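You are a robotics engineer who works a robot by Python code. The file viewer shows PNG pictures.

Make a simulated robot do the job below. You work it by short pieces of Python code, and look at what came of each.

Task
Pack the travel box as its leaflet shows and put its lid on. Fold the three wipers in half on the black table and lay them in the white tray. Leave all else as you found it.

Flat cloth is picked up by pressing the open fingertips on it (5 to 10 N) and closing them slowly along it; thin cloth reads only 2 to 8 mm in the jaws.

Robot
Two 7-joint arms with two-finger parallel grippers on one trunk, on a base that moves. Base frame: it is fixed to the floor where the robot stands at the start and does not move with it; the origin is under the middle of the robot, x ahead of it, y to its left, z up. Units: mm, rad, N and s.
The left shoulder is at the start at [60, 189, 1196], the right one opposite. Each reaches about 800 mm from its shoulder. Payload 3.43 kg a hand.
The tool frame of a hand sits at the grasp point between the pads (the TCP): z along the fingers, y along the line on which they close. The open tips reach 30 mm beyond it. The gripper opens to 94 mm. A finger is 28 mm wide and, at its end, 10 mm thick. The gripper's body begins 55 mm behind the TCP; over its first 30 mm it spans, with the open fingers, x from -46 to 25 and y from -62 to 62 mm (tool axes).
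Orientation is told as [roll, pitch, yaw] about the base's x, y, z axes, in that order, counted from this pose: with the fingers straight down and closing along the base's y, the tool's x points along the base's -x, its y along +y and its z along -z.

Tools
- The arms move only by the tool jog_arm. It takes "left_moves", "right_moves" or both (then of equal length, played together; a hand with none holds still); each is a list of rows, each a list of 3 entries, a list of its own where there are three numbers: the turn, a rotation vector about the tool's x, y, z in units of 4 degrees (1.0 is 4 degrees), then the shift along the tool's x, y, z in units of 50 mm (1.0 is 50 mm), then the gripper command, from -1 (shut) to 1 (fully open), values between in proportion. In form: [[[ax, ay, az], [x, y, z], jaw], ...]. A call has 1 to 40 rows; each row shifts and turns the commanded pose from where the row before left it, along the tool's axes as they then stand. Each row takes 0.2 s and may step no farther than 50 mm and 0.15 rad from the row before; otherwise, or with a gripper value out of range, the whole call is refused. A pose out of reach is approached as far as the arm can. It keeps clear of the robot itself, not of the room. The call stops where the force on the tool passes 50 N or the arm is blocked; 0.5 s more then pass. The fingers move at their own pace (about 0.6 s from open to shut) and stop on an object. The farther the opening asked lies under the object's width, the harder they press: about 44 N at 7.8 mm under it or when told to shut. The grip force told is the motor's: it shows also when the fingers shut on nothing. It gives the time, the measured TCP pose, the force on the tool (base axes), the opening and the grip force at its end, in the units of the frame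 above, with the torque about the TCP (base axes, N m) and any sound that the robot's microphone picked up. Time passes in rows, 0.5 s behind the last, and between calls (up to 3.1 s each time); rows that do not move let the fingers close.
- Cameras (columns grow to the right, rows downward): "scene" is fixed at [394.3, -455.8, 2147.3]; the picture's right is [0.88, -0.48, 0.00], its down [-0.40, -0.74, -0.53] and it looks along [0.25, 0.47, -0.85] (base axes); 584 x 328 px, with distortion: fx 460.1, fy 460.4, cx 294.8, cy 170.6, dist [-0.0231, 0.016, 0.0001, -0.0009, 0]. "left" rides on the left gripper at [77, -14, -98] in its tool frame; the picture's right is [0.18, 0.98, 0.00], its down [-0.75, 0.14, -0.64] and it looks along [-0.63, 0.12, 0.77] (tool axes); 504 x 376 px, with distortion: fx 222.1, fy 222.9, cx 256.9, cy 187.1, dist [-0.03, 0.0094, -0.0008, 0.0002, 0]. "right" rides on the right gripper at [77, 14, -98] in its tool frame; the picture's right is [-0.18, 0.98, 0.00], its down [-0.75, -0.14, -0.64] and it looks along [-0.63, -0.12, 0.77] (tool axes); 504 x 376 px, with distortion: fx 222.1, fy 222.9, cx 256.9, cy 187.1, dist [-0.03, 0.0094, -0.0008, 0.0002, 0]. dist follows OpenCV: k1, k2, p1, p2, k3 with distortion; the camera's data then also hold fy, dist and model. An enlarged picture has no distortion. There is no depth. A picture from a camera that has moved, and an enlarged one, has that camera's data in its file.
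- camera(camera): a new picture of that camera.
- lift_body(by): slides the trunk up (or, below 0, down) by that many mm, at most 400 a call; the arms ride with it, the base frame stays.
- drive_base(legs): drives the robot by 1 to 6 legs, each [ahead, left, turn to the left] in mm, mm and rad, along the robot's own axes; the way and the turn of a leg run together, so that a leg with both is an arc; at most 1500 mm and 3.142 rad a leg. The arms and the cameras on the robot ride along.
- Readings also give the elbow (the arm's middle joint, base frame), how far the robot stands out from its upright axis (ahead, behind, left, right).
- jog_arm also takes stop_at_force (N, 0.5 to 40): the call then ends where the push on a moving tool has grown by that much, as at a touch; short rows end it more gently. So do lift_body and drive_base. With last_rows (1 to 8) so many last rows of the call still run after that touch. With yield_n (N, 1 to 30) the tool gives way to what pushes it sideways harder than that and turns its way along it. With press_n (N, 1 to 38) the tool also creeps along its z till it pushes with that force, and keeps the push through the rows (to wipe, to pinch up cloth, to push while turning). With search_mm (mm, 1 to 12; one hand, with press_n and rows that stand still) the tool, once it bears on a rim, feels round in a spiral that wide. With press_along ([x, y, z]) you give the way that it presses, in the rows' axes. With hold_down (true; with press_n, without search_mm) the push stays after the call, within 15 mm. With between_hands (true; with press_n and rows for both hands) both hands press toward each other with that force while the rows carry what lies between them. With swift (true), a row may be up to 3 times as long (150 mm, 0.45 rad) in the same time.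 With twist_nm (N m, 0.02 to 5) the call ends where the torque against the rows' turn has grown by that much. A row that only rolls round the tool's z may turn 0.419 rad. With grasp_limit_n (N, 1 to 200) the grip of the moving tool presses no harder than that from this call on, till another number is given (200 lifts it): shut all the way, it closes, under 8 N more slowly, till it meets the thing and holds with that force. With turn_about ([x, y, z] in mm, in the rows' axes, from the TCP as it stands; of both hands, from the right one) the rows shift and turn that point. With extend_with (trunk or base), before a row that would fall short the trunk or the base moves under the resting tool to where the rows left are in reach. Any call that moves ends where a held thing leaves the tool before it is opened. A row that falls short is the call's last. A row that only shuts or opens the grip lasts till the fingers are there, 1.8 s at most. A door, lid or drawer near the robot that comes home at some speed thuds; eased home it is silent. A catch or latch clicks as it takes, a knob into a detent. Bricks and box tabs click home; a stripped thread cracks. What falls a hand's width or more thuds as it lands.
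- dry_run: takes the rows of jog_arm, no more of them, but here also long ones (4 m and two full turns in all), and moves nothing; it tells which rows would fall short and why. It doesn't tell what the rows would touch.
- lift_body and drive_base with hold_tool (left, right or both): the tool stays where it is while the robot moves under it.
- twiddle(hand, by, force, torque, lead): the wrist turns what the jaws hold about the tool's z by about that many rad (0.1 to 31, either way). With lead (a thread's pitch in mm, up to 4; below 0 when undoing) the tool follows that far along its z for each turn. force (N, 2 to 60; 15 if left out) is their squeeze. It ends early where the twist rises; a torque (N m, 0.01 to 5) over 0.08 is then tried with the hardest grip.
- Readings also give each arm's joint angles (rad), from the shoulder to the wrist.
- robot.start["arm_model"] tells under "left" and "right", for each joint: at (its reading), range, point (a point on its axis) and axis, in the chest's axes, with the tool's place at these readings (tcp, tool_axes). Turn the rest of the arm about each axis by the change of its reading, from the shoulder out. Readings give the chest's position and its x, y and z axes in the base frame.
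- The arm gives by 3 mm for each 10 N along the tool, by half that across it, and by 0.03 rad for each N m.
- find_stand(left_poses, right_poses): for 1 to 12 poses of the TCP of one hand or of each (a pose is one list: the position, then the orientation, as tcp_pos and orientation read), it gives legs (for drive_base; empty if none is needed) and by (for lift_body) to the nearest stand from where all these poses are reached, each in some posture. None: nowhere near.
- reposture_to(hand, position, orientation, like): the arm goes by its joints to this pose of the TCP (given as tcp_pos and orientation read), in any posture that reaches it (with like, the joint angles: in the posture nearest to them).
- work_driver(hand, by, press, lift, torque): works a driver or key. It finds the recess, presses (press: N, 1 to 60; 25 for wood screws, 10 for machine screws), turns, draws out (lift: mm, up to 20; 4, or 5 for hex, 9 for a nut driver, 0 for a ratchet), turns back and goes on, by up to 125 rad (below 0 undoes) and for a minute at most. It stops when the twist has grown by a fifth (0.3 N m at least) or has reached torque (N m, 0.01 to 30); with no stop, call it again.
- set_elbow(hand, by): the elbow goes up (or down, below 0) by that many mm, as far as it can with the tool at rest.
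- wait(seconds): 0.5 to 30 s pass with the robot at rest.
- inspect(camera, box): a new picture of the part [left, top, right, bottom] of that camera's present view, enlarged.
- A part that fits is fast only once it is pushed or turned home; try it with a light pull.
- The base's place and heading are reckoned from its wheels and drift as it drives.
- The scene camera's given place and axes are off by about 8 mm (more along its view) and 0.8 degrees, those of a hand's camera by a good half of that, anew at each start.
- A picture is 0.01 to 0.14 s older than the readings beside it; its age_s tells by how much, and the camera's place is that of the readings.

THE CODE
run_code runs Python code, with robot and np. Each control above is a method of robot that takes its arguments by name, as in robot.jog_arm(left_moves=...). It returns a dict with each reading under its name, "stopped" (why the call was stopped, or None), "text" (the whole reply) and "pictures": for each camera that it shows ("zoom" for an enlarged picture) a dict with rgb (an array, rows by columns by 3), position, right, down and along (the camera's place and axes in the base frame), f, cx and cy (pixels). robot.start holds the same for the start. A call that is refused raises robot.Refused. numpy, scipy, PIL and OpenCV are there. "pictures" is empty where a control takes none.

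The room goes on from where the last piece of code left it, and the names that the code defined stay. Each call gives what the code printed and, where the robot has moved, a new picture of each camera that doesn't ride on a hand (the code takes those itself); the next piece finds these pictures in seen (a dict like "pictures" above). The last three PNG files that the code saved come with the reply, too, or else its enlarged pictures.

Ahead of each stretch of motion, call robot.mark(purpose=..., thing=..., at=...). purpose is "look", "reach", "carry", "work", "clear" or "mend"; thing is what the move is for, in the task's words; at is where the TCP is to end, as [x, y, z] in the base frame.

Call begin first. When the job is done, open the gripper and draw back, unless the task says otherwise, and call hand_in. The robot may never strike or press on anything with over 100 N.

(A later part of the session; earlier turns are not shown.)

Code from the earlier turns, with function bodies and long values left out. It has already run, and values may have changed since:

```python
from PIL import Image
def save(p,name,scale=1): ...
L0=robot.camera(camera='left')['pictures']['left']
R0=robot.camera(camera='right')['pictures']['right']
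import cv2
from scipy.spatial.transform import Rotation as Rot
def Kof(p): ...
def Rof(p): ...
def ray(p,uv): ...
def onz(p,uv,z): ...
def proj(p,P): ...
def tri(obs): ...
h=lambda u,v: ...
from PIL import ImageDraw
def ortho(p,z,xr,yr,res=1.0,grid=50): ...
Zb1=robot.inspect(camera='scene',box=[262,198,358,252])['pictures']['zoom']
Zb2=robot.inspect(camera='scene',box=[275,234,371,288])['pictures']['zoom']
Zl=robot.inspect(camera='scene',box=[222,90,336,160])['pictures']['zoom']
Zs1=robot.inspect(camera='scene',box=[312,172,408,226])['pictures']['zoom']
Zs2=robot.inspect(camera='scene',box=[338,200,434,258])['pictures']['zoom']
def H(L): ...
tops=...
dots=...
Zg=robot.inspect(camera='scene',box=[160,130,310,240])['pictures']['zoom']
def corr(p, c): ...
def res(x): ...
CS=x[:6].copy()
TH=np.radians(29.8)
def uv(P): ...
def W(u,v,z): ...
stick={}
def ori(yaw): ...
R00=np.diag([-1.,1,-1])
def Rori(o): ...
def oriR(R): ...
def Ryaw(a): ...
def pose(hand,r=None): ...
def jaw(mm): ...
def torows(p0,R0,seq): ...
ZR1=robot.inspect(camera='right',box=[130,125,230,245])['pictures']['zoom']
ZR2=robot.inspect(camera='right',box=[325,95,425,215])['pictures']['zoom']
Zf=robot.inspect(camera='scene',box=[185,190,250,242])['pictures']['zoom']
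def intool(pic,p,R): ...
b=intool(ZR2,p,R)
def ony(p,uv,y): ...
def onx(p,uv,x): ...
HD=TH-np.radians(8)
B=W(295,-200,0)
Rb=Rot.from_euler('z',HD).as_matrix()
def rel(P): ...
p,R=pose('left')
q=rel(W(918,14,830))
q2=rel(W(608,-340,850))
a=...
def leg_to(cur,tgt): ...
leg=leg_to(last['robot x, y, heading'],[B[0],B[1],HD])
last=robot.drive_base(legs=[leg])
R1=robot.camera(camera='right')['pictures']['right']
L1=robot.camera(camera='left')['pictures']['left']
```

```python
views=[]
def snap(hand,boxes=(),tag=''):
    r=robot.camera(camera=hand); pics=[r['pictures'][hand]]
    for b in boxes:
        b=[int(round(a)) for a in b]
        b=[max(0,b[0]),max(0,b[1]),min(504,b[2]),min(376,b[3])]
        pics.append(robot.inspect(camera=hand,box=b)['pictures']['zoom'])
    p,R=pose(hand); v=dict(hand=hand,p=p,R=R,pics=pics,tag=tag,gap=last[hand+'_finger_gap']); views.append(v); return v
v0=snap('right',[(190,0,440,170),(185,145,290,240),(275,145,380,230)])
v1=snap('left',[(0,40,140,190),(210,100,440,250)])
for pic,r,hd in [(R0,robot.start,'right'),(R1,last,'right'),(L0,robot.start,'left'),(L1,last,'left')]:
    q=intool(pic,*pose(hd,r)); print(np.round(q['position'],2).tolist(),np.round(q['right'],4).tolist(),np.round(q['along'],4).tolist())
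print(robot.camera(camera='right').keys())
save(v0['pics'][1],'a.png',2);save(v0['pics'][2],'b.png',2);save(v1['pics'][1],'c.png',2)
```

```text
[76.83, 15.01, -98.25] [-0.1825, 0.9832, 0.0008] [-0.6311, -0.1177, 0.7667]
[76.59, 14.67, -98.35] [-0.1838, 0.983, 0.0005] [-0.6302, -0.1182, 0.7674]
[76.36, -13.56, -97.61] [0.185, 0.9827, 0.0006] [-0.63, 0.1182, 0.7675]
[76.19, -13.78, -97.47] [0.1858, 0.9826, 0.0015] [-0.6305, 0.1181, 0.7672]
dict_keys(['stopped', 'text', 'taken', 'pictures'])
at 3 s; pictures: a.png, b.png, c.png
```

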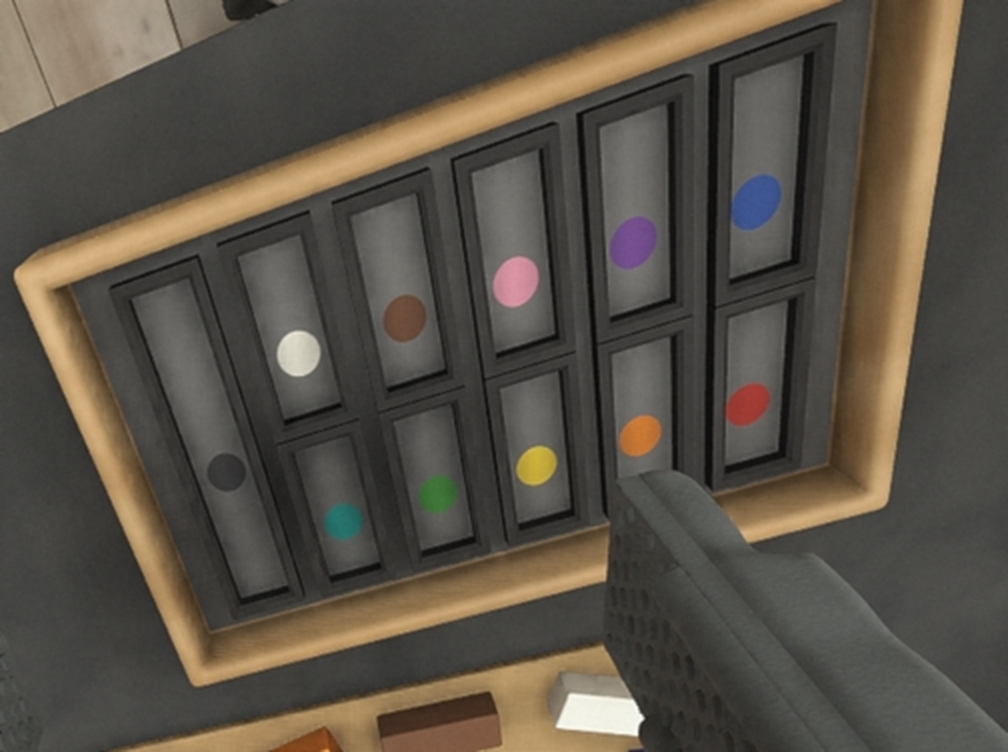

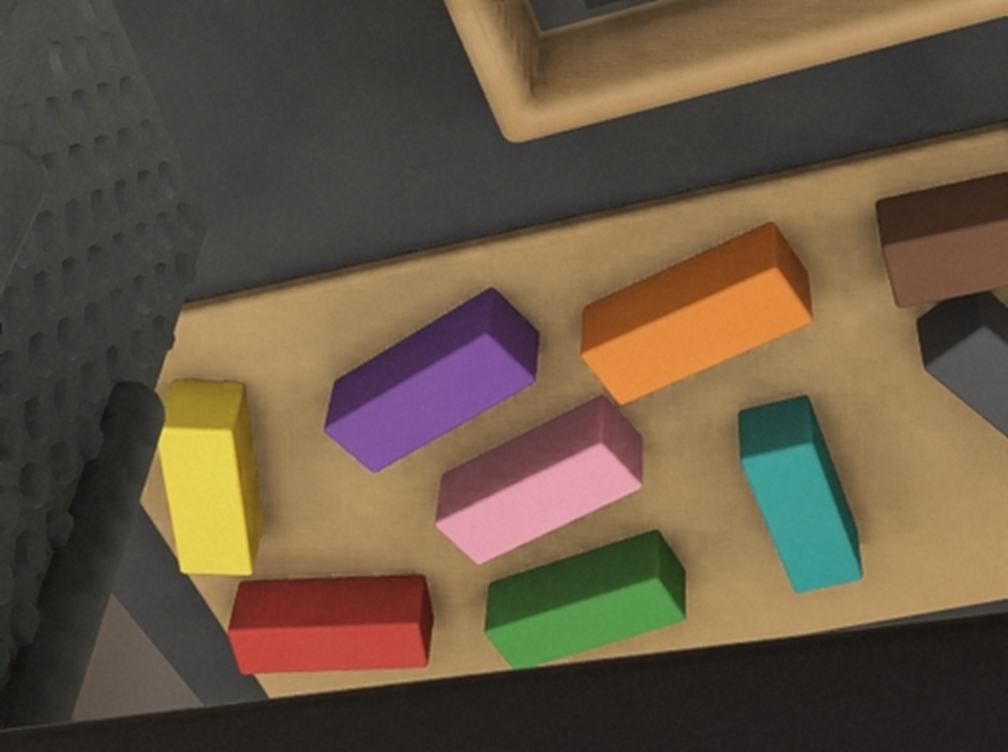

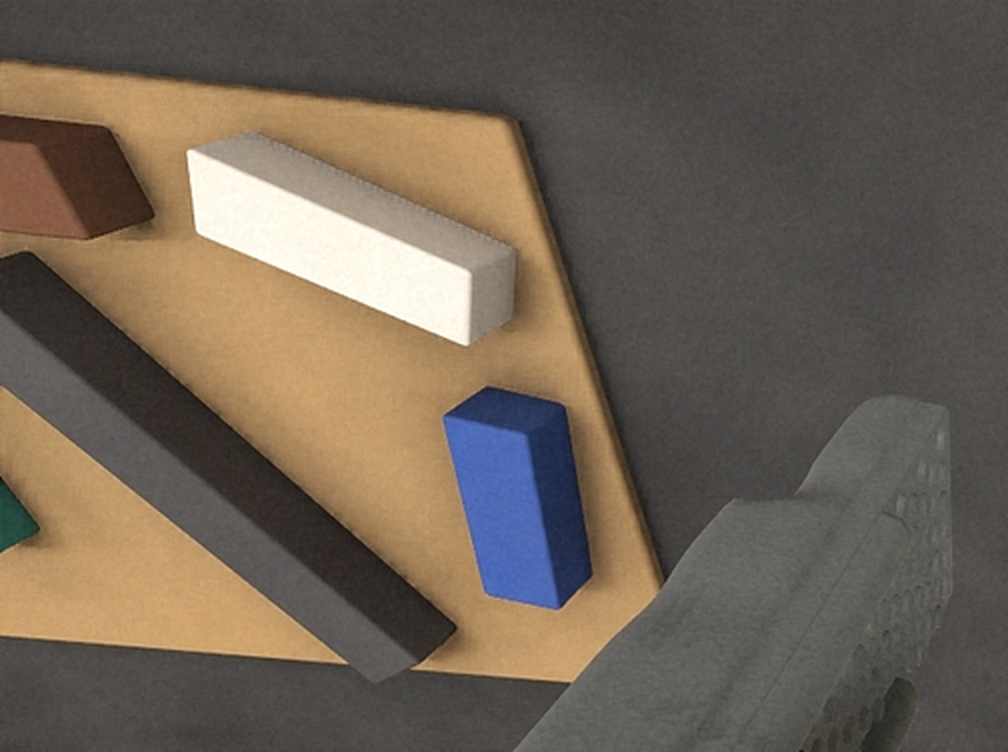

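```python
lib=r'''
from scipy.ndimage import map_coordinates, gaussian_filter
PAR={};PRI={}
def addp(n,v,sig,mu=None):
    PAR[n]=np.array(v,float); PRI[n]=(np.array(v if mu is None else mu,float),np.broadcast_to(np.array(sig,float),np.shape(v)).copy())
def rv(a): return cv2.Rodrigues(np.array(a,float))[0]
def Rz(a): c,s=np.cos(a),np.sin(a); return np.array([[c,-s,0],[s,c,0],[0,0,1.]])
def toolof(v,P=None):
    P=P or PAR; c=P[v['id']]; p=v['p']+c[:3]
    if v['hand']=='left': p=p+P['Aleft']
    return p,rv(c[3:])@v['R']
def camof(v,P=None):
    P=P or PAR
    if v['hand']=='scene':
        c=P['S']; pic=v['pics'][0]; return pic['position']+c[:3],rv(c[3:])@v['R0']
    p,R=toolof(v,P); c=P['C'+v['hand']]; mp,mR=MOUNT[v['hand']]
    return p+R@(mp+c[:3]),R@rv(c[3:])@mR
def picof(v,i,P=None):
    q=dict(v['pics'][i]); o,R=camof(v,P); q['position']=o; q['right'],q['down'],q['along']=R.T; return q
def regview(v):
    v['id']='V%d'%len([k for k in PAR if k[0]=='V']); v['obs']={}
    if v['hand']=='scene': v['R0']=Rof(v['pics'][0])
    else:
        # tool pose from the camera's data and the mean mount
        pic=v['pics'][0]; mp,mR=MOUNT[v['hand']]; R=Rof(pic)@mR.T; p=pic['position']-R@mp
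        v['p_read'],v['R_read']=v['p'],v['R']; v['p'],v['R']=p,R
    addp(v['id'],np.zeros(6),[.7,.7,.7,.003,.003,.003])
CUB=np.array([[-1,-1,0],[1,-1,0],[1,1,0],[-1,1,0],[-1,-1,1],[1,-1,1],[1,1,1],[-1,1,1]])*[.5,.5,1]
FACES=[(0,1,5,4),(1,2,6,5),(2,3,7,6),(3,0,4,7),(4,5,6,7)]
SLOT={'red':(1,0),'orange':(1,1),'yellow':(1,2),'green':(1,3),'teal':(1,4),'blue':(-1,0),'purple':(-1,1),'pink':(-1,2),'brown':(-1,3),'white':(-1,4),'black':(0,5)}
def slotc(k,P=None):
    P=P or PAR; b=P['box'];d=P['bd'];r,c=SLOT[k]
    return np.array([b[0],b[1],b[3]])+Rz(b[2])@np.array([r*d[1]/2,(2.5-c)*d[0],0])
def geom(name,P=None):
    P=P or PAR; t,k=name.split(':')[:2]
    if t=='s':
        s=P['s:'+k];d=P['sd'];return (CUB*[d[3] if k=='black' else d[0],d[1],d[2]])@Rz(s[2]).T+[s[0],s[1],P['zm'][0]]
    if t=='c':
        d=P['bd'];return (CUB*[d[6] if k=='black' else d[3],d[4],d[5]])@Rz(P['box'][2]).T+slotc(k,P)
    if t=='d':
        return (slotc(k,P)+Rz(P['box'][2])@np.array([P['bd'][2],0,0.2]))[None]
    if t=='p': return P[name][None]
    if t=='in':
        d=P['sd'];s=P[name];return (CUB*[d[3] if k=='black' else d[0],d[1],d[2]])@Rz(P['box'][2]+s[2]).T+slotc(k,P)+Rz(P['box'][2])@np.array([s[0],s[1],0])
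    return GEOM[t](name,P)
GEOM={}
def norm_uv(pic,uv):
    d=np.array(pic['dist'],float) if pic.get('dist') is not None else np.zeros(5)
    return cv2.undistortPoints(np.array(uv,float).reshape(-1,1,2),Kof(pic),d).reshape(-1,2)
def addpt(v,i,name,idx,uv,sig=0.7):
    pic=v['pics'][i]; v['obs'][(i,name,'pt')]=('pt',name,np.array(idx),norm_uv(pic,uv),pic['f']/sig)
def visedges(name,G,o):
    c=G.mean(0);E=set();cav=name.startswith('c:')
    for f in FACES:
        fc=G[list(f)].mean(0); vis=(fc-c)@(o-fc)>0
        if cav:
            if f==FACES[4]: E|={tuple(sorted((f[i],f[(i+1)%4]))) for i in range(4)}
            elif not vis and (c-fc)@(o-fc)/np.linalg.norm(c-fc)/np.linalg.norm(o-fc)>0.15: E.add(tuple(sorted(f[:2])))
        elif vis: E|={tuple(sorted((f[i],f[(i+1)%4]))) for i in range(4)}
    return sorted(E)
def gripmask(v,pic,uvs):
    # True where the hand itself hides the view
    if v['hand']=='scene': return np.zeros(len(uvs),bool)
    o,R=camof(v);p,Rt=toolof(v); n=norm_uv(pic,uvs); d=(np.c_[n,np.ones(len(n))]@R.T)@Rt; o=Rt.T@(o-p); g=v['gap']/2
    hid=np.zeros(len(n),bool)
    for lo,hi in [((-16,g-1.5,0),(16,g+12,32)),((-16,-g-12,0),(16,-g+1.5,32)),((-16,g-4,-60),(16,g+18,6)),((-16,-g-18,-60),(16,-g+4,6)),((-46,-62,-120),(27,62,-50))]:
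        t1=(np.array(lo)-o)/d;t2=(np.array(hi)-o)/d
        hid|=np.minimum(t1,t2).max(1)<np.maximum(t1,t2).min(1)
    return hid
def findedges(v,i,name,rng=5,sig=1.0,minG=4,edges=None,G=None):
    pic=picof(v,i);G=geom(name) if G is None else G;o=pic['position']
    if np.any((G-o)@pic['along']<20): return 0
    if '_sm' not in v['pics'][i]: v['pics'][i]['_sm']=gaussian_filter(pic['rgb'].astype(np.float32),(0.8,0.8,0))
    im=v['pics'][i]['_sm'];Hh,Ww=im.shape[:2];I=[];UV=[]
    for a,b in (edges or visedges(name,G,o)):
        e=proj(pic,G[[a,b]]);Lp=np.linalg.norm(e[1]-e[0])
        if Lp<8: continue
        n=int(np.clip(Lp/10,2,8)); ts=0.15+0.7*(np.arange(n)+.5)/n
        q=proj(pic,G[a]+ts[:,None]*(G[b]-G[a]));t=(e[1]-e[0])/Lp;nn=np.array([-t[1],t[0]])
        ok=(q[:,0]>rng+4)&(q[:,0]<Ww-rng-5)&(q[:,1]>rng+4)&(q[:,1]<Hh-rng-5)
        if not ok.any(): continue
        q=q[ok];q=q[~gripmask(v,pic,q)]
        s=np.arange(-rng-1,rng+1.01,0.25)
        for c in q:
            w=np.linspace(-1,1,5)*min(3,Lp*0.06)
            pts=c+s[:,None,None]*nn+w[None,:,None]*t
            pr=np.stack([map_coordinates(im[...,ch],[pts[...,1],pts[...,0]],order=1) for ch in range(3)],-1).mean(1)
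            g=np.linalg.norm(pr[8:]-pr[:-8],axis=1)/2; ss=s[4:-4]
            j=np.argmax(g*np.exp(-0.5*(ss/(1.2*rng))**2))
            while 0<j<len(g)-1 and max(g[j-1],g[j+1])>g[j]: j+=1 if g[j+1]>g[j-1] else -1
            if j==0 or j==len(g)-1 or g[j]<minG: continue
            den=g[j-1]-2*g[j]+g[j+1]; off=0.5*(g[j-1]-g[j+1])/den*0.25 if den<0 else 0
            I.append((a,b));UV.append(c+(ss[j]+off)*nn)
    key=(i,name,'e')
    if len(I)>=3: v['obs'][key]=('e',name,np.array(I),norm_uv(pic,UV),pic['f']/sig)
    elif key in v['obs']: del v['obs'][key]
    return len(I)
def finddot(v,i,k,sig=0.7):
    pic=picof(v,i);X=geom('d:'+k)[0];res=0.25;g=np.arange(-11,11.01,res);A,Bm=np.meshgrid(g,g);Rb=Rz(PAR['box'][2])
    if (X-pic['position'])@pic['along']<20: return
    for it in range(2):
        P=X+A.reshape(-1,1)*Rb[:,0]+Bm.reshape(-1,1)*Rb[:,1];q=proj(pic,P)
        Hh,Ww=pic['rgb'].shape[:2]
        if q.min()<0 or q[:,0].max()>Ww-1 or q[:,1].max()>Hh-1: return
        im=cv2.remap(pic['rgb'],q[:,0].reshape(A.shape).astype(np.float32),q[:,1].reshape(A.shape).astype(np.float32),cv2.INTER_LINEAR).astype(np.float32)
        im=gaussian_filter(im,(1,1,0));c=np.median(im[np.hypot(A,Bm)<2],0);bg=np.median(im[(np.abs(Bm)<3)&(np.abs(A)>9)],0)
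        if np.linalg.norm(c-bg)<20: return
        m=(np.linalg.norm(im-c,axis=2)<0.5*np.linalg.norm(c-bg)).astype(np.uint8)
        n,lab=cv2.connectedComponents(m);m=lab==lab[len(g)//2,len(g)//2]
        X=X+A[m].mean()*Rb[:,0]+Bm[m].mean()*Rb[:,1]
    ar=m.sum()*res*res; ev=np.linalg.eigvalsh(np.cov(A[m],Bm[m]))
    if not(125<ar<185 and ev[1]/ev[0]<1.12): return
    addpt(v,i,'d:'+k,[0],[proj(pic,X)],sig); return ar
def obsres(v,P,cache):
    o,R=camof(v,P);out=[]
    for key,(t,name,I,n,w) in v['obs'].items():
        if name not in cache: cache[name]=geom(name,P)
        Q=(cache[name]-o)@R
        if t=='pt': Q=Q[I];out.append(((Q[:,:2]/Q[:,2:]-n)*w).ravel())
        else:
            l=np.cross(Q[I[:,0]],Q[I[:,1]]);out.append((l[:,0]*n[:,0]+l[:,1]*n[:,1]+l[:,2])/np.hypot(l[:,0],l[:,1])*w)
    return np.concatenate(out) if out else np.zeros(0)
def solve(vs,free=None,iters=6,c=1.5,verbose=True):
    free=[k for k in PAR if (k[0]!='V' or k in [v['id'] for v in vs])] if free is None else free
    idx={};n=0
    for k in free: idx[k]=slice(n,n+len(PAR[k]));n+=len(PAR[k])
    dep={}
    for v in vs:
        names={o[1] for o in v['obs'].values()}
        dep[v['id']]=[k for k in free if (k[0]=='V' and k==v['id']) or (k=='S' and v['hand']=='scene') or k=='C'+v['hand'] or (k=='Aleft' and v['hand']=='left') or (':' in k and k in names) or (k[0] not in 'VSCA' and ':' not in k)]
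    for it in range(iters):
        Hs=np.zeros((n,n));g=np.zeros(n);allr=[]
        for v in vs:
            cache={};r=obsres(v,PAR,cache)
            if not len(r): continue
            w=1/(1+(r/c)**2);cols=[];J=[]
            for k in dep[v['id']]:
                for j in range(len(PAR[k])):
                    st=min(PRI[k][1][j]*1e-3,1e-3);old=PAR[k][j];PAR[k][j]=old+st
                    ch=cache if k[0] in 'VSCA' else ({a:b for a,b in cache.items() if a!=k} if ':' in k else {})
                    J.append((obsres(v,PAR,ch)-r)/st);PAR[k][j]=old;cols.append(idx[k].start+j)
            if not cols: continue
            J=np.array(J).T;Hs[np.ix_(cols,cols)]+=J.T@(J*w[:,None]);g[cols]+=J.T@(w*r);allr.append(r)
        for k in free:
            mu,sg=PRI[k];Hs[idx[k],idx[k]]+=np.diag(1/sg**2);g[idx[k]]+=(PAR[k]-mu)/sg**2
        dx=-np.linalg.solve(Hs,g)
        for k in free: PAR[k]=PAR[k]+dx[idx[k]]
    C=np.linalg.inv(Hs);global SD;SD={k:np.sqrt(np.diag(C)[idx[k]]) for k in free}
    if verbose: print('fit: n',sum(map(len,allr)),'median |r| by view',[round(float(np.median(np.abs(r))),2) for r in allr])
def overlay(v,i,names,fn,scale=2,pts=True):
    pic=picof(v,i);im=Image.fromarray(pic['rgb']);im=im.resize((im.width*scale,im.height*scale),Image.LANCZOS);d=ImageDraw.Draw(im)
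    S=lambda q:(np.array(q)+.5)*scale-.5
    for name in names:
        G=geom(name)
        if np.any((G-pic['position'])@pic['along']<10): continue
        q=S(proj(pic,G))
        if len(G)==1: d.ellipse([q[0,0]-2,q[0,1]-2,q[0,0]+2,q[0,1]+2],fill=(0,255,255))
        else:
            for a,b in (visedges(name,G,pic['position']) if len(G)==8 else [(j,(j+1)%len(G)) for j in range(len(G))]): d.line([tuple(q[a]),tuple(q[b])],fill=(0,255,255))
    if pts:
        for key,o in v['obs'].items():
            if key[0]==i:
                for q in S(proj(pic,pic['position']+100*np.c_[o[3],np.ones(len(o[3]))]@Rof(pic).T)): d.ellipse([q[0]-1,q[1]-1,q[0]+1,q[1]+1],fill=(255,0,255))
    im.save(fn)
def show(*ks):
    for k in ks:
        a=PAR[k].copy();s=SD.get(k,a*0).copy()
        if len(a)==6 and k[0] in 'VSC': a[3:]*=57.3;s[3:]*=57.3
        print(k,np.round(a,3).tolist(),'+-',np.round(s,2).tolist())
'''
exec(lib)
MOUNT={}
for hd,pr in [('right',[(R0,robot.start),(R1,last)]),('left',[(L0,robot.start),(L1,last)])]:
    qs=[intool(pic,*pose(hd,r)) for pic,r in pr]
    MOUNT[hd]=(np.mean([q['position'] for q in qs],0),Rot.from_matrix([Rof(q) for q in qs]).mean().as_matrix())
addp('S',CS,[8,8,8,.014,.014,.014],np.zeros(6));addp('Cright',np.zeros(6),[5,5,5,.009,.009,.009]);addp('Cleft',np.zeros(6),[5,5,5,.009,.009,.009]);addp('Aleft',np.zeros(3),3)
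addp('zm',[825],20);addp('sd',[48,16.5,16.5,108],3)
for k in stick: addp('s:'+k,[stick[k][0][0],stick[k][0][1],np.radians(stick[k][1])+TH],[50,50,.5])
c=W(603,-341.7,0);addp('box',[c[0],c[1],TH-0.032,825],[50,50,.5,20]);addp('bd',[35.1,60.1,6,51.5,19.5,7,111.5],3)
vs=dict(hand='scene',pics=[Zs1,Zs2,Zb1,Zb2,Zl,Zg]);regview(vs);regview(v0);regview(v1)
for k,(p,c) in dots.items(): addpt(vs,2 if p is Zb1 else 3,'d:'+k,[0],[h(*c)])
for k,c in dict(blue=(756,202),purple=(633,242),pink=(516,281),brown=(405,318),white=(298,353),red=(748,404),orange=(640,436),yellow=(536,466),green=(438,494),teal=(343,521),black=(226,472)).items(): addpt(v0,1,'d:'+k,[0],[h(*c)])
# stick corners by nearest vertex
def addcorn(v,i,name,uvs,cand=(4,5,6,7)):
    q=proj(picof(v,i),geom(name)[list(cand)]);u=H(uvs);q=q-q.mean(0)+u.mean(0)
    addpt(v,i,name,[cand[np.argmin(np.linalg.norm(q-a,axis=1))] for a in u],u,1.5)
for k,(p,c) in tops.items(): addcorn(vs,0 if p is Zs1 else 1,'s:'+k,c)
for k,c in dict(red=[(230,628),(433,620),(428,665),(243,675)],purple=[(324,432),(497,336),(536,380),(375,472)],teal=[(739,461),(819,443),(863,579),(794,593)],orange=[(580,353),(779,268),(812,322),(622,404)]).items(): addcorn(v0,2,'s:'+k,c)
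for k,c in dict(white=[(187,152),(472,270),(469,346),(196,234)],blue=[(443,415),(527,434),(558,610),(484,596)]).items(): addcorn(v1,1,'s:'+k,c)
VS=[vs,v0,v1];solve(VS,c=50,iters=4);solve(VS)
show('S','Cright','Cleft','Aleft','zm','box','bd')
for rng in (5,3):
    for k in stick:
        for v,i in [(vs,0),(vs,1),(v0,2),(v0,3),(v1,1)]: findedges(v,i,'s:'+k,rng)
        for v,i in [(vs,2),(vs,3),(v0,1)]: finddot(v,i,k); findedges(v,i,'c:'+k,3 if rng==5 else 2,minG=3)
    solve(VS,iters=3)
show('S','Cright','Cleft','Aleft','zm','sd','box','bd')
ALL=[t+k for k in stick for t in ('s:','c:','d:')]
overlay(v0,1,ALL,'a.png');overlay(v0,2,ALL,'b.png');overlay(vs,2,ALL,'c.png')
```

```text
fit: n 180 median |r| by view [0.27, 0.33, 0.12]
fit: n 180 median |r| by view [0.26, 0.27, 0.13]
S [-2.638, -2.152, 1.862, -0.256, 0.739, 0.796] +- [6.73, 6.62, 7.26, 0.27, 0.3, 0.36]
Cright [-3.914, 1.979, 4.473, 0.011, -0.123, 0.057] +- [3.65, 3.75, 3.71, 0.3, 0.33, 0.38]
Cleft [2.789, -1.492, -3.047, -0.01, -0.071, 0.337] +- [3.96, 4.03, 4.0, 0.45, 0.42, 0.42]
Aleft [-0.726, -0.869, 1.103] +- [2.79, 2.81, 2.8]
zm [830.992] +- [5.53]
box [694.744, 3.686, 0.485, 830.043] +- [4.78, 4.02, 0.01, 4.9]
bd [35.195, 60.138, 6.006, 51.5, 19.5, 7.0, 111.5] +- [0.25, 0.47, 2.99, 3.0, 3.0, 3.0, 3.0]
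fit: n 1905 median |r| by view [0.35, 0.28, 0.22]
fit: n 1862 median |r| by view [0.28, 0.27, 0.23]
S [-11.977, 4.868, 2.694, -0.728, 0.151, 0.803] +- [5.03, 4.85, 6.62, 0.11, 0.16, 0.32]
Cright [-6.489, -0.657, 5.677, 0.369, -0.249, -0.093] +- [3.43, 3.43, 3.51, 0.18, 0.22, 0.33]
Cleft [3.455, -2.206, -4.022, 0.205, -0.413, 0.107] +- [3.81, 3.83, 3.75, 0.23, 0.22, 0.34]
Aleft [-0.852, -1.197, 1.455] +- [2.76, 2.77, 2.75]
zm [830.153] +- [4.48]
sd [48.795, 17.339, 16.602, 107.778] +- [0.32, 0.12, 0.14, 0.75]
box [699.194, 0.422, 0.489, 829.386] +- [3.56, 3.46, 0.01, 4.47]
bd [35.446, 61.124, 6.04, 51.052, 19.034, 3.458, 110.434] +- [0.23, 0.4, 0.13, 0.34, 0.13, 0.2, 0.76]
at 3 s; pictures: a.png, b.png, c.png
```

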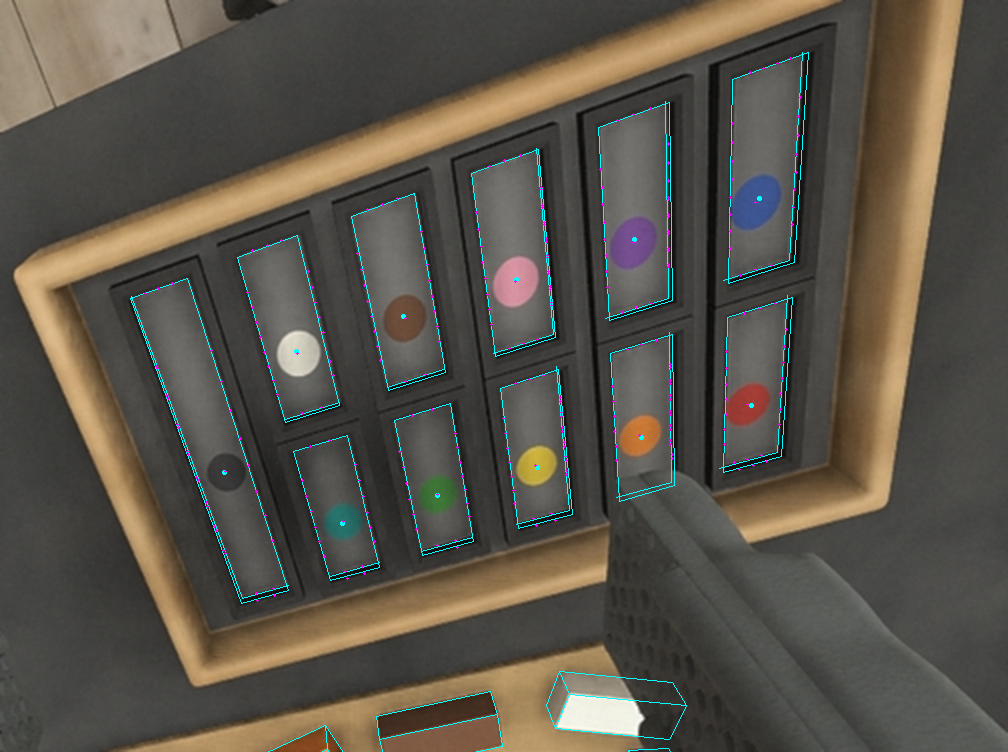

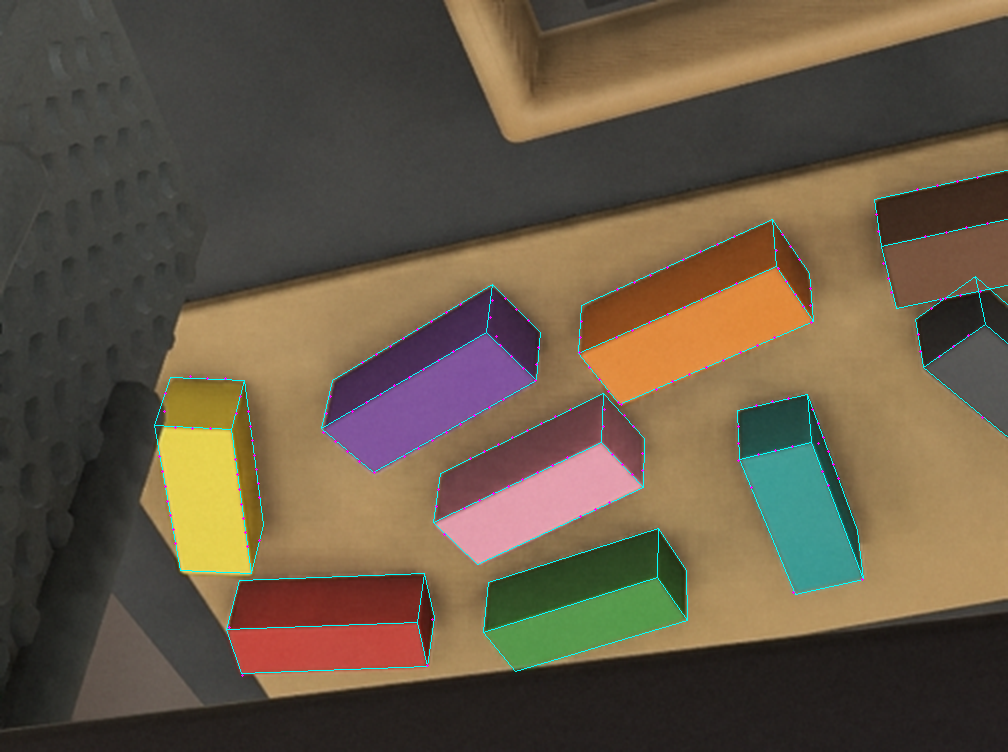

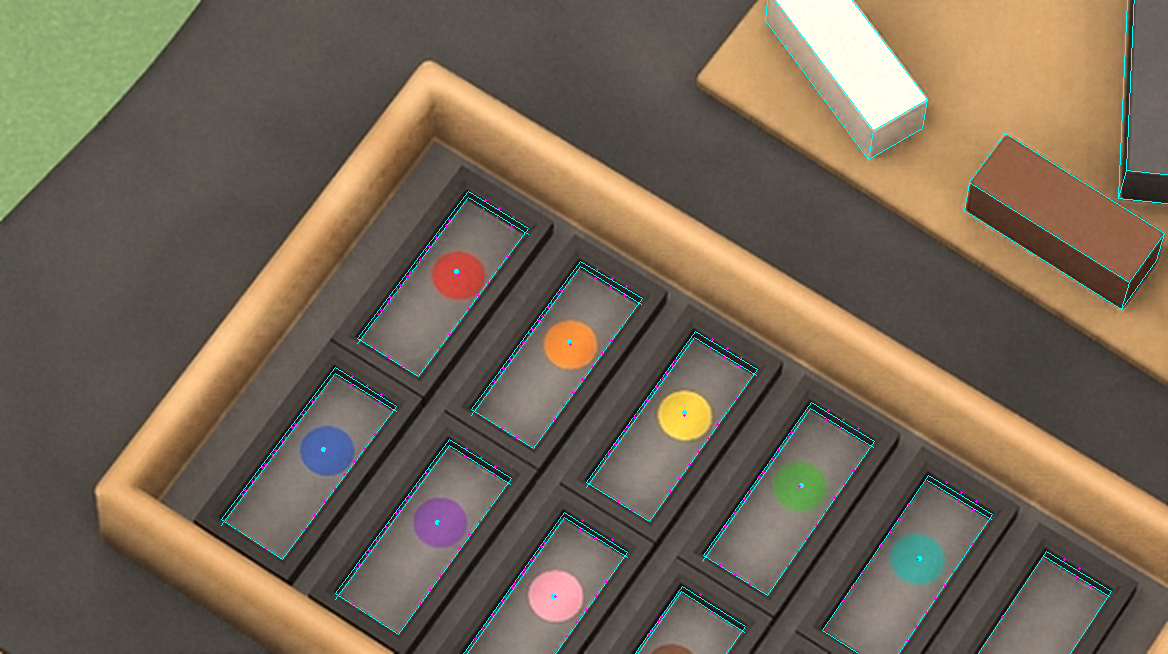

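```python
def visedges(name,G,o):
    c=G.mean(0);E=set();cav=name.startswith('c:')
    for f in FACES:
        fc=G[list(f)].mean(0); cs=(fc-c)@(o-fc)/np.linalg.norm(c-fc)/np.linalg.norm(o-fc)
        if cav:
            if f!=FACES[4]: E.add(tuple(sorted(f[2:] if cs>0 else f[:2])))
        elif cs>0: E|={tuple(sorted((f[i],f[(i+1)%4]))) for i in range(4)}
    return sorted(E)
addp('fd',[14,0,30],[.5,1.5,.5])
GEOM['f']=lambda name,P:np.array([[sx*P['fd'][0],sy*(float(name.split(':')[1])/2+P['fd'][1]),P['fd'][2]] for sy in(-1,1) for sx in(1,-1)])
def toolview(hand,pics,gap):
    v=dict(hand=hand,pics=pics,gap=gap);regview(v);v['p']=np.zeros(3);v['R']=np.eye(3);PRI[v['id']][1][:]*=0.01;v['tool']=True;return v
def toolof(v,P=None):
    P=P or PAR; c=P[v['id']]; p=v['p']+c[:3]
    if v['hand']=='left' and not v.get('tool'): p=p+P['Aleft']
    return p,rv(c[3:])@v['R']
def regview(v):
    v['id']='V%d'%len([k for k in PAR if k[0]=='V']); v['obs']={}
    if v['hand']=='scene': v['R0']=Rof(v['pics'][0])
    else:
        pic=v['pics'][0]; mp,mR=MOUNT[v['hand']]; R=Rof(pic)@mR.T; p=pic['position']-R@mp
        v['p_read'],v['R_read']=v.get('p'),v.get('R'); v['p'],v['R']=p,R
    addp(v['id'],np.zeros(6),[.7,.7,.7,.003,.003,.003])
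fr=toolview('right',[ZR1,ZR2],94.1)
addpt(fr,0,'f:94.1',[0,1],H([(538,86),(634,303)]),2);addpt(fr,1,'f:94.1',[2,3],H([(305,102),(286,361)]),2)
ZL3=robot.inspect(camera='left',box=[120,105,210,205])['pictures']['zoom'];ZL4=robot.inspect(camera='left',box=[305,130,395,230])['pictures']['zoom']
save(ZL3,'b.png',2);save(ZL4,'c.png',2)
PAR['bd'][5]=6
VS=[vs,v0,v1,fr]
for rng in (4,3,2):
    for k in stick:
        for v,i in [(vs,2),(vs,3),(v0,1)]: finddot(v,i,k); findedges(v,i,'c:'+k,rng,minG=3)
    solve(VS,iters=3)
show('S','Cright','Cleft','Aleft','zm','sd','box','bd','fd')
overlay(v0,1,ALL,'a.png')
print(obsres(fr,PAR,{}))
```

```text
fit: n 1679 median |r| by view [0.16, 0.16, 0.22, 0.25]
fit: n 1694 median |r| by view [0.16, 0.16, 0.22, 0.16]
fit: n 1697 median |r| by view [0.16, 0.16, 0.22, 0.16]
S [-4.653, -1.265, 3.941, -0.628, 0.401, 0.708] +- [4.11, 3.64, 6.47, 0.11, 0.15, 0.24]
Cright [-7.13, -6.126, 4.348, 0.304, -0.162, 0.028] +- [1.29, 0.62, 2.22, 0.18, 0.21, 0.21]
Cleft [2.512, -5.83, -4.472, 0.242, -0.361, 0.265] +- [3.08, 3.03, 3.21, 0.23, 0.22, 0.29]
Aleft [-0.054, -2.284, 1.61] +- [2.63, 2.65, 2.66]
zm [830.857] +- [3.26]
sd [48.758, 17.327, 16.629, 107.713] +- [0.31, 0.12, 0.14, 0.74]
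box [700.966, -4.308, 0.487, 829.655] +- [1.6, 1.0, 0.0, 3.26]
bd [35.435, 60.884, 6.717, 51.679, 20.074, 6.757, 110.857] +- [0.22, 0.39, 0.13, 0.37, 0.17, 0.49, 0.76]
fd [13.784, 0.679, 30.023] +- [0.29, 0.85, 0.5]
[-0.  -0.4 -0.   0.4 -0.3  0.2  0.2 -0.1]
at 3 s; pictures: b.png, c.png, a.png
```

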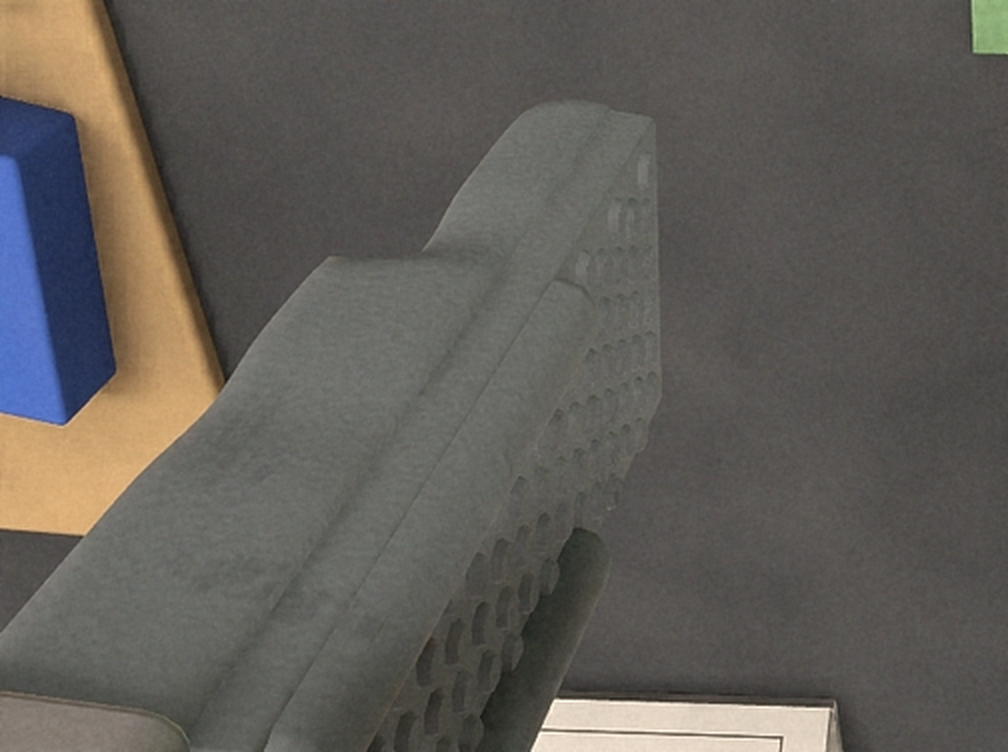

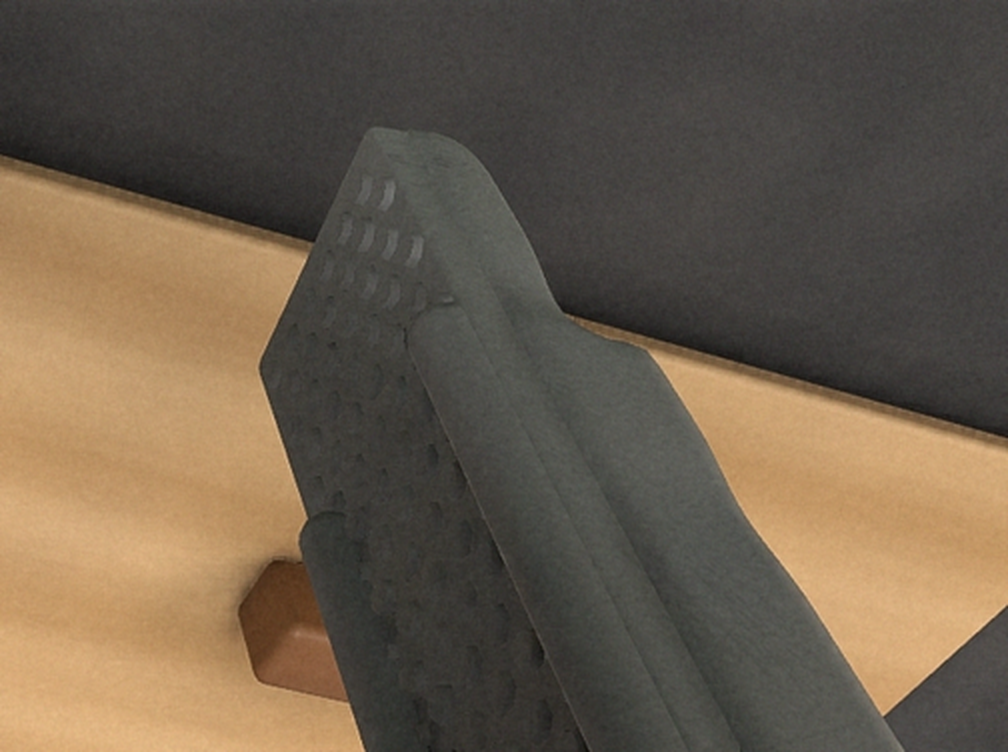

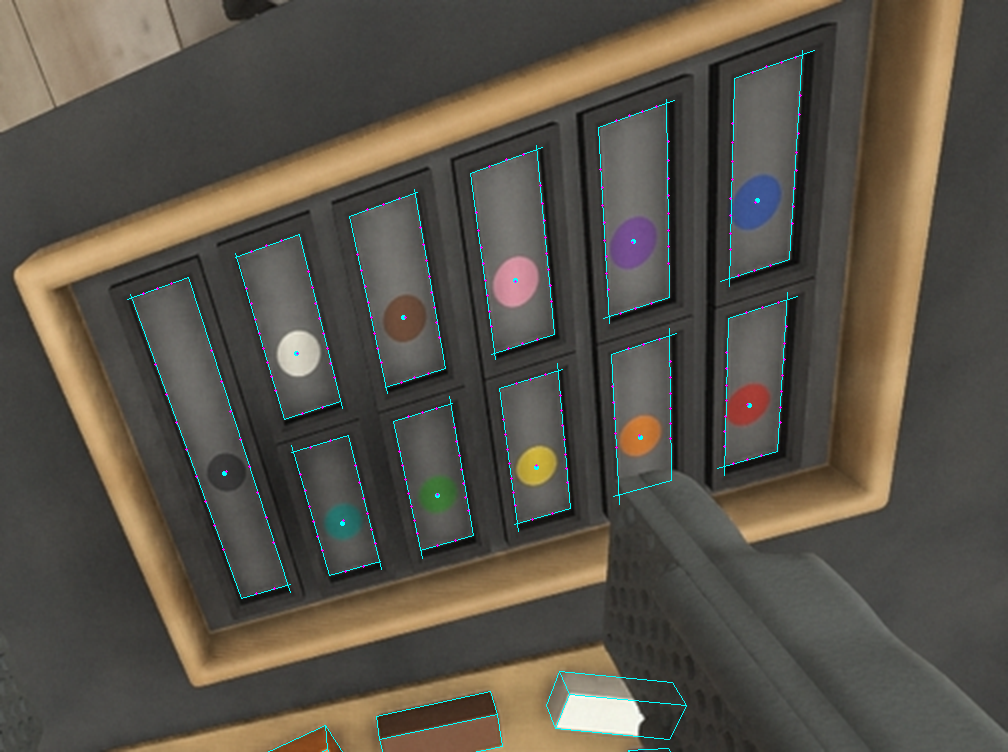

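```python
fl=toolview('left',[ZL3,ZL4],94.1)
addpt(fl,0,'f:94.1',[0,1],H([(656,117),(662,400)]),2);addpt(fl,1,'f:94.1',[2,3],H([(372,125),(258,368)]),2)
VS=[vs,v0,v1,fr,fl];solve(VS,iters=4);show('Cright','Cleft','Aleft','zm','sd','box','bd','fd')
lib2=r'''
def dense(p0,R0,wps,blend):
    # wps: list of (pos,R,jaw); 6-D polyline with rounded corners
    X=[np.r_[p0,0,0,0]];Rp=R0;acc=np.zeros(3)
    for q,Q,j in wps:
        r=Rot.from_matrix(Q@R0.T).as_rotvec();a=np.linalg.norm(r)
        if a>2:
            r2=r*(1-2*np.pi/a)
            if np.linalg.norm(r2-X[-1][3:])<np.linalg.norm(r-X[-1][3:]): r=r2
        X.append(np.r_[q,r])
    X=np.array(X);n=len(X)-1;bl=np.broadcast_to(blend,(n+1,)) if np.ndim(blend)==0 else np.r_[0,blend,0]
    L=np.maximum(np.linalg.norm(np.diff(X[:,:3],axis=0),axis=1),1e-6)
    fa=np.array([0]+[min(bl[i]/L[i-1],1. if i==1 else .5) for i in range(1,n)]+[0]);fb=np.array([0]+[min(bl[i]/L[i],1. if i==n-1 else .5) for i in range(1,n)]+[0])
    pts=[];seg=[]
    for i in range(n):
        a=X[i]+fb[i]*(X[i+1]-X[i]);b=X[i+1]-fa[i+1]*(X[i+1]-X[i])
        for t in np.linspace(0,1,40): pts.append(a+t*(b-a));seg.append(i)
        if i<n-1:
            c=X[i+1]+fb[i+1]*(X[i+2]-X[i+1])
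            for t in np.linspace(0,1,40): pts.append((1-t)**2*b+2*t*(1-t)*X[i+1]+t*t*c);seg.append(i if t<.5 else i+1)
    return np.array(pts),np.array(seg)
def timing(P,vmax,wmax,acc):
    d=np.diff(P,axis=0);ds=np.maximum(np.linalg.norm(d[:,:3],axis=1)/vmax,np.linalg.norm(d[:,3:],axis=1)/wmax)+1e-9
    s=np.r_[0,np.cumsum(ds)];S=s[-1];m=(s[1:]+s[:-1])/2
    sp=np.minimum(1,np.sqrt(2*acc*np.maximum(np.minimum(m,S-m),1e-6)))
    return np.r_[0,np.cumsum(ds/sp)]
def plan(hand,wps,blend=30,vmax=45,wmax=0.14,acc=0.45,N=None,start=None):
    p0,R0=start or pose(hand);P,seg=dense(p0,R0,wps,blend);T=timing(P,vmax,wmax,acc)
    n=N or max(1,int(np.ceil(T[-1]-0.05)));seq=[]
    for t in T[-1]*np.arange(1,n+1)/n:
        x=np.array([np.interp(t,T,P[:,i]) for i in range(6)]);k=seg[min(np.searchsorted(T,t-0.5*T[-1]/n),len(seg)-1)]
        seq.append((x[:3],rv(x[3:])@R0,wps[k][2]))
    seq[-1]=(seq[-1][0],seq[-1][1],wps[-1][2])
    return seq
def brief(r,hands=('right',)):
    s='t=%.1f stopped=%s'%(r['time_s'],r['stopped'])
    for hd in hands: s+='\n %s %s %s F%s M%s gap %s grip %s'%(hd,np.array(r[hd+'_tcp_pos']),np.round(r[hd+'_orientation'],3).tolist(),np.array(r[hd+'_contact_force']),np.round(r[hd+'_moment'],2).tolist(),r[hd+'_finger_gap'],r[hd+'_gripper_force'])
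    extra=[l for l in r['text'].split('\n') if not any(l.startswith(a) for a in ('time_s','left_','right_','trunk travel','robot x','stands out','chest '))]
    print(s,*extra)
def run(hand,seq,check=True,**kw):
    global last
    rows=torows(*pose(hand),seq)
    if check:
        t=robot.dry_run(**{hand+'_moves':rows})['text']
        if 'every row is in reach' not in t: raise RuntimeError(t)
    last=robot.jog_arm(**{hand+'_moves':rows},**kw);brief(last,(hand,));return last
def go(hand,wps,blend=30,vmax=45,wmax=0.14,acc=0.45,**kw): return run(hand,plan(hand,wps,blend,vmax,wmax,acc),**kw)
def mark(purpose,thing,at): robot.mark(purpose=purpose,thing=thing,at=[round(float(a),1) for a in at])
def boxof(v,G,pad=12):
    q=proj(picof(v,0),G);return [q[:,0].min()-pad,q[:,1].min()-pad,q[:,0].max()+pad,q[:,1].max()+pad]
def addzoom(v,b):
    b=[int(round(a)) for a in b];b=[max(0,b[0]),max(0,b[1]),min(504,b[2]),min(376,b[3])]
    if b[2]-b[0]<16 or b[3]-b[1]<16: return None
    v['pics'].append(robot.inspect(camera=v['hand'],box=b)['pictures']['zoom']);return len(v['pics'])-1
'''
exec(lib2)
def spose(k):
    s=PAR['s:'+k];return np.array([s[0],s[1],PAR['zm'][0]]),s[2]
c,a=spose('red');print(c,a)
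tgt=c+[0,0,17+30+30]
mark('reach','red stick',c+[0,0,39])
go('right',[(tgt+[-25,0,45],Ryaw(a-0.15),jaw(32)),(tgt,Ryaw(a),jaw(32))],blend=45)
v=snap('right',[(130,20,390,215)],'red hover');regview(v);v2=v
overlay(v,0,ALL,'a.png');overlay(v,1,ALL,'b.png')
```

```text
fit: n 1705 median |r| by view [0.16, 0.16, 0.23, 0.21, 0.2]
Cright [-6.714, -6.223, 3.565, 0.28, -0.151, -0.058] +- [1.26, 0.6, 2.12, 0.18, 0.21, 0.19]
Cleft [1.223, -0.234, -2.135, 0.299, -0.363, 0.108] +- [1.38, 0.74, 2.21, 0.21, 0.21, 0.19]
Aleft [-0.084, -5.824, 3.72] +- [1.47, 1.88, 1.52]
zm [829.708] +- [3.16]
sd [49.023, 17.423, 16.713, 108.277] +- [0.28, 0.11, 0.13, 0.68]
box [700.726, -3.717, 0.489, 828.669] +- [1.56, 0.94, 0.0, 3.16]
bd [35.623, 61.207, 6.75, 51.946, 20.176, 6.768, 111.429] +- [0.2, 0.36, 0.13, 0.35, 0.16, 0.49, 0.71]
fd [13.877, 1.021, 30.029] +- [0.26, 0.8, 0.5]
[ 993.4 -102.7  829.7] 1.8215094622745684
t=6.6 stopped=None
 right [ 993.4 -103.5  907.6] [0.0, -0.001, 1.822] F[ 0.2 -0.1  0.2] M[0.02, 0.03, 0.0] gap 31.7 grip 0.1 right joints allow a turn about the tool's z of: [4.538, -1.222]
at 7 s; pictures: scene, a.png, b.png
```

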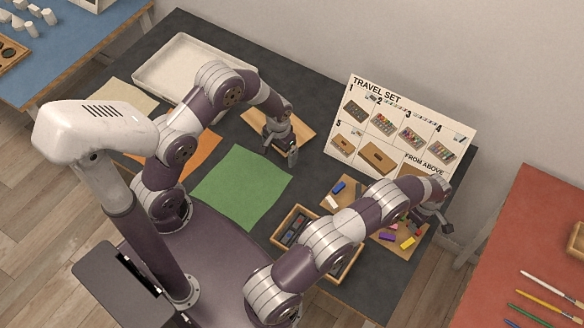

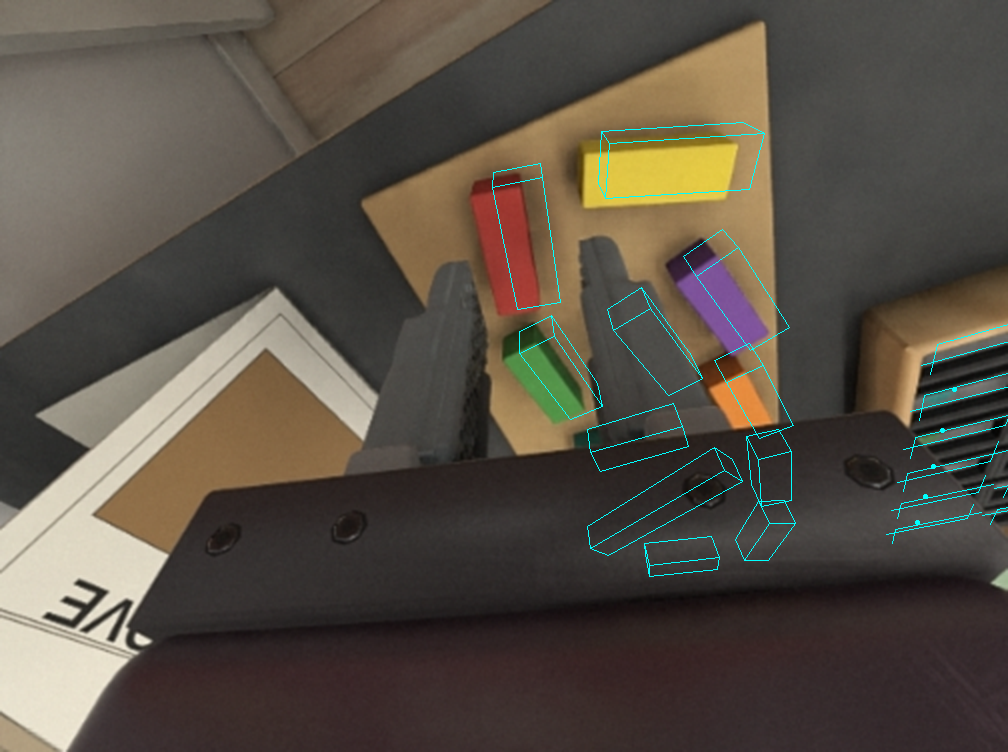

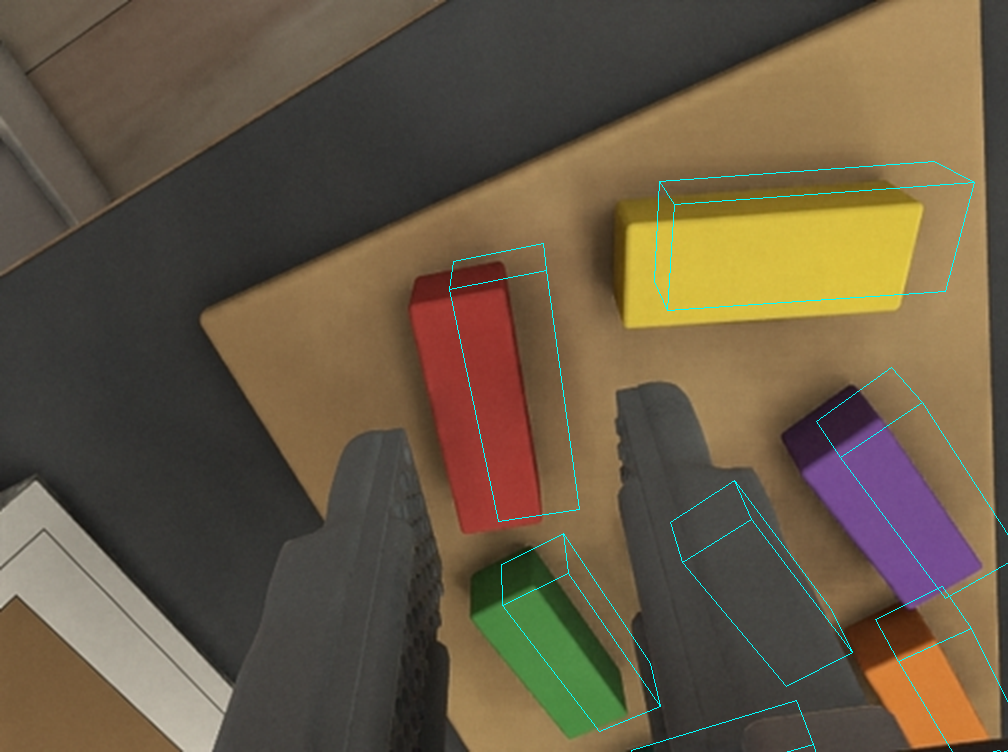

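```python
AM=robot.start['arm_model']
def fk(hand,q,cp,ca):
    m=AM[hand];R=np.eye(3);t=np.zeros(3);ax=[];pt=[]
    for i in range(7):
        a=R@np.array(m['axis'][i]);a/=np.linalg.norm(a);p=R@np.array(m['point'][i])+t;ax.append(a);pt.append(p)
        Q=rv(a*(q[i]-m['at'][i]));R=Q@R;t=Q@(t-p)+p
    Cm=np.array(ca).T;tcp=Cm@(R@np.array(m['tcp'])+t)+cp
    ax=np.array(ax)@Cm.T;pt=np.array(pt)@Cm.T+cp
    return tcp,Cm@R@np.array(m['tool_axes']).T,np.c_[np.cross(ax,tcp-pt),ax].T
def jac(hand,r): return fk(hand,r[hand+'_joint angles'],np.array(r['chest position']),r['chest axes'])[2]
print(fk('right',last['right_joint angles'],np.array(last['chest position']),last['chest axes'])[0],last['right_tcp_pos'],v2['p'],last['right_joint angles'])
r1={'left_joint angles':[-0.098,0.525,0.41,1.688,-0.005,0.525,0.099],'right_joint angles':[-0.113,-0.103,0.616,2.145,0.0,0.483,0.12],'chest position':[354.7,-30.9,1195.4],'chest axes':[[0.9287,0.3707,-0.0013],[-0.3707,0.9287,0.0001],[0.0012,0.0004,1.0]]}
v0['J']=jac('right',r1);v1['J']=jac('left',r1);v2['J']=jac('right',last)
addp('Aright',np.zeros(7),0.004);addp('Aleft',np.zeros(7),0.004)
def toolof(v,P=None):
    P=P or PAR; c=P[v['id']]
    if 'J' in v: c=c+v['J']@P['A'+v['hand']]
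    return v['p']+c[:3],rv(c[3:])@v['R']
exec(lib[lib.index('def solve'):lib.index('def overlay')].replace("(k=='Aleft' and v['hand']=='left')","k=='A'+v['hand']"))
_snap=snap
def snap(hand,boxes=(),tag=''):
    v=_snap(hand,boxes,tag);v['J']=jac(hand,last);regview(v);return v
for k,c in dict(red=[(411,310),(507,291),(542,521),(461,534)],yellow=[(627,224),(923,203),(900,310),(624,329)],purple=[(805,476),(882,425),(983,567),(910,611)]).items(): addcorn(v2,1,'s:'+k,c)
VS=[vs,v0,v1,fr,fl,v2];solve(VS,c=50,iters=3);solve(VS,iters=2)
for rng in (4,2):
    for k in ['red','yellow','purple','green','orange']: findedges(v2,1,'s:'+k,rng)
    solve(VS,iters=2)
show('S','Cright','Cleft','Aleft','Aright','zm','sd','box','bd','fd',v2['id'],'s:red')
overlay(v2,0,ALL,'a.png');overlay(v2,1,ALL,'b.png')
def relto(v,P):
    p,R=toolof(v);return (np.array(P)-p)@R
c,a=spose('red');print(relto(v2,c),toolof(v2)[0]-v2['p'])
```

```text
[ 992.4 -104.   909.4] [993.4, -103.5, 907.6] [ 993.9 -103.3  907.6] [0.225, 1.035, 0.319, 0.981, 0.003, 0.803, -1.669]
fit: n 1729 median |r| by view [0.18, 0.19, 0.23, 0.35, 0.07, 0.45]
fit: n 1729 median |r| by view [0.16, 0.16, 0.23, 0.33, 0.07, 0.43]
fit: n 1879 median |r| by view [0.16, 0.16, 0.23, 0.33, 0.06, 0.2]
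fit: n 1881 median |r| by view [0.16, 0.16, 0.22, 0.32, 0.06, 0.19]
S [-7.264, -8.047, 17.166, -0.623, 0.219, 1.136] +- [3.69, 3.03, 4.33, 0.1, 0.13, 0.2]
Cright [-6.853, -6.584, 4.647, 0.177, -0.319, -0.183] +- [1.0, 0.55, 1.57, 0.15, 0.18, 0.2]
Cleft [0.465, -0.437, -1.739, 0.272, -0.2, -0.036] +- [1.16, 0.72, 1.69, 0.21, 0.3, 0.2]
Aleft [-0.003, -0.003, -0.001, 0.001, 0.002, 0.001, 0.001] +- [0.0, 0.0, 0.0, 0.0, 0.0, 0.0, 0.0]
Aright [0.001, 0.006, 0.002, -0.005, -0.002, -0.003, -0.003] +- [0.0, 0.0, 0.0, 0.0, 0.0, 0.0, 0.0]
zm [824.991] +- [1.68]
sd [49.573, 17.601, 16.861, 109.279] +- [0.15, 0.07, 0.1, 0.44]
box [703.87, -1.619, 0.495, 823.797] +- [1.36, 1.16, 0.0, 1.62]
bd [35.966, 61.868, 6.815, 52.496, 20.349, 6.754, 112.624] +- [0.11, 0.2, 0.13, 0.25, 0.13, 0.49, 0.46]
fd [13.8, 0.764, 30.037] +- [0.21, 0.59, 0.5]
V5 [-0.464, -0.612, -0.19, 0.017, 0.024, 0.054] +- [0.67, 0.66, 0.62, 0.15, 0.16, 0.13]
s:red [1000.31, -99.81, 1.818] +- [1.29, 1.75, 0.01]
[-3.2 -7.9 79.7] [-0.3 -1.6 -2.9]
at 7 s; pictures: a.png, b.png
```

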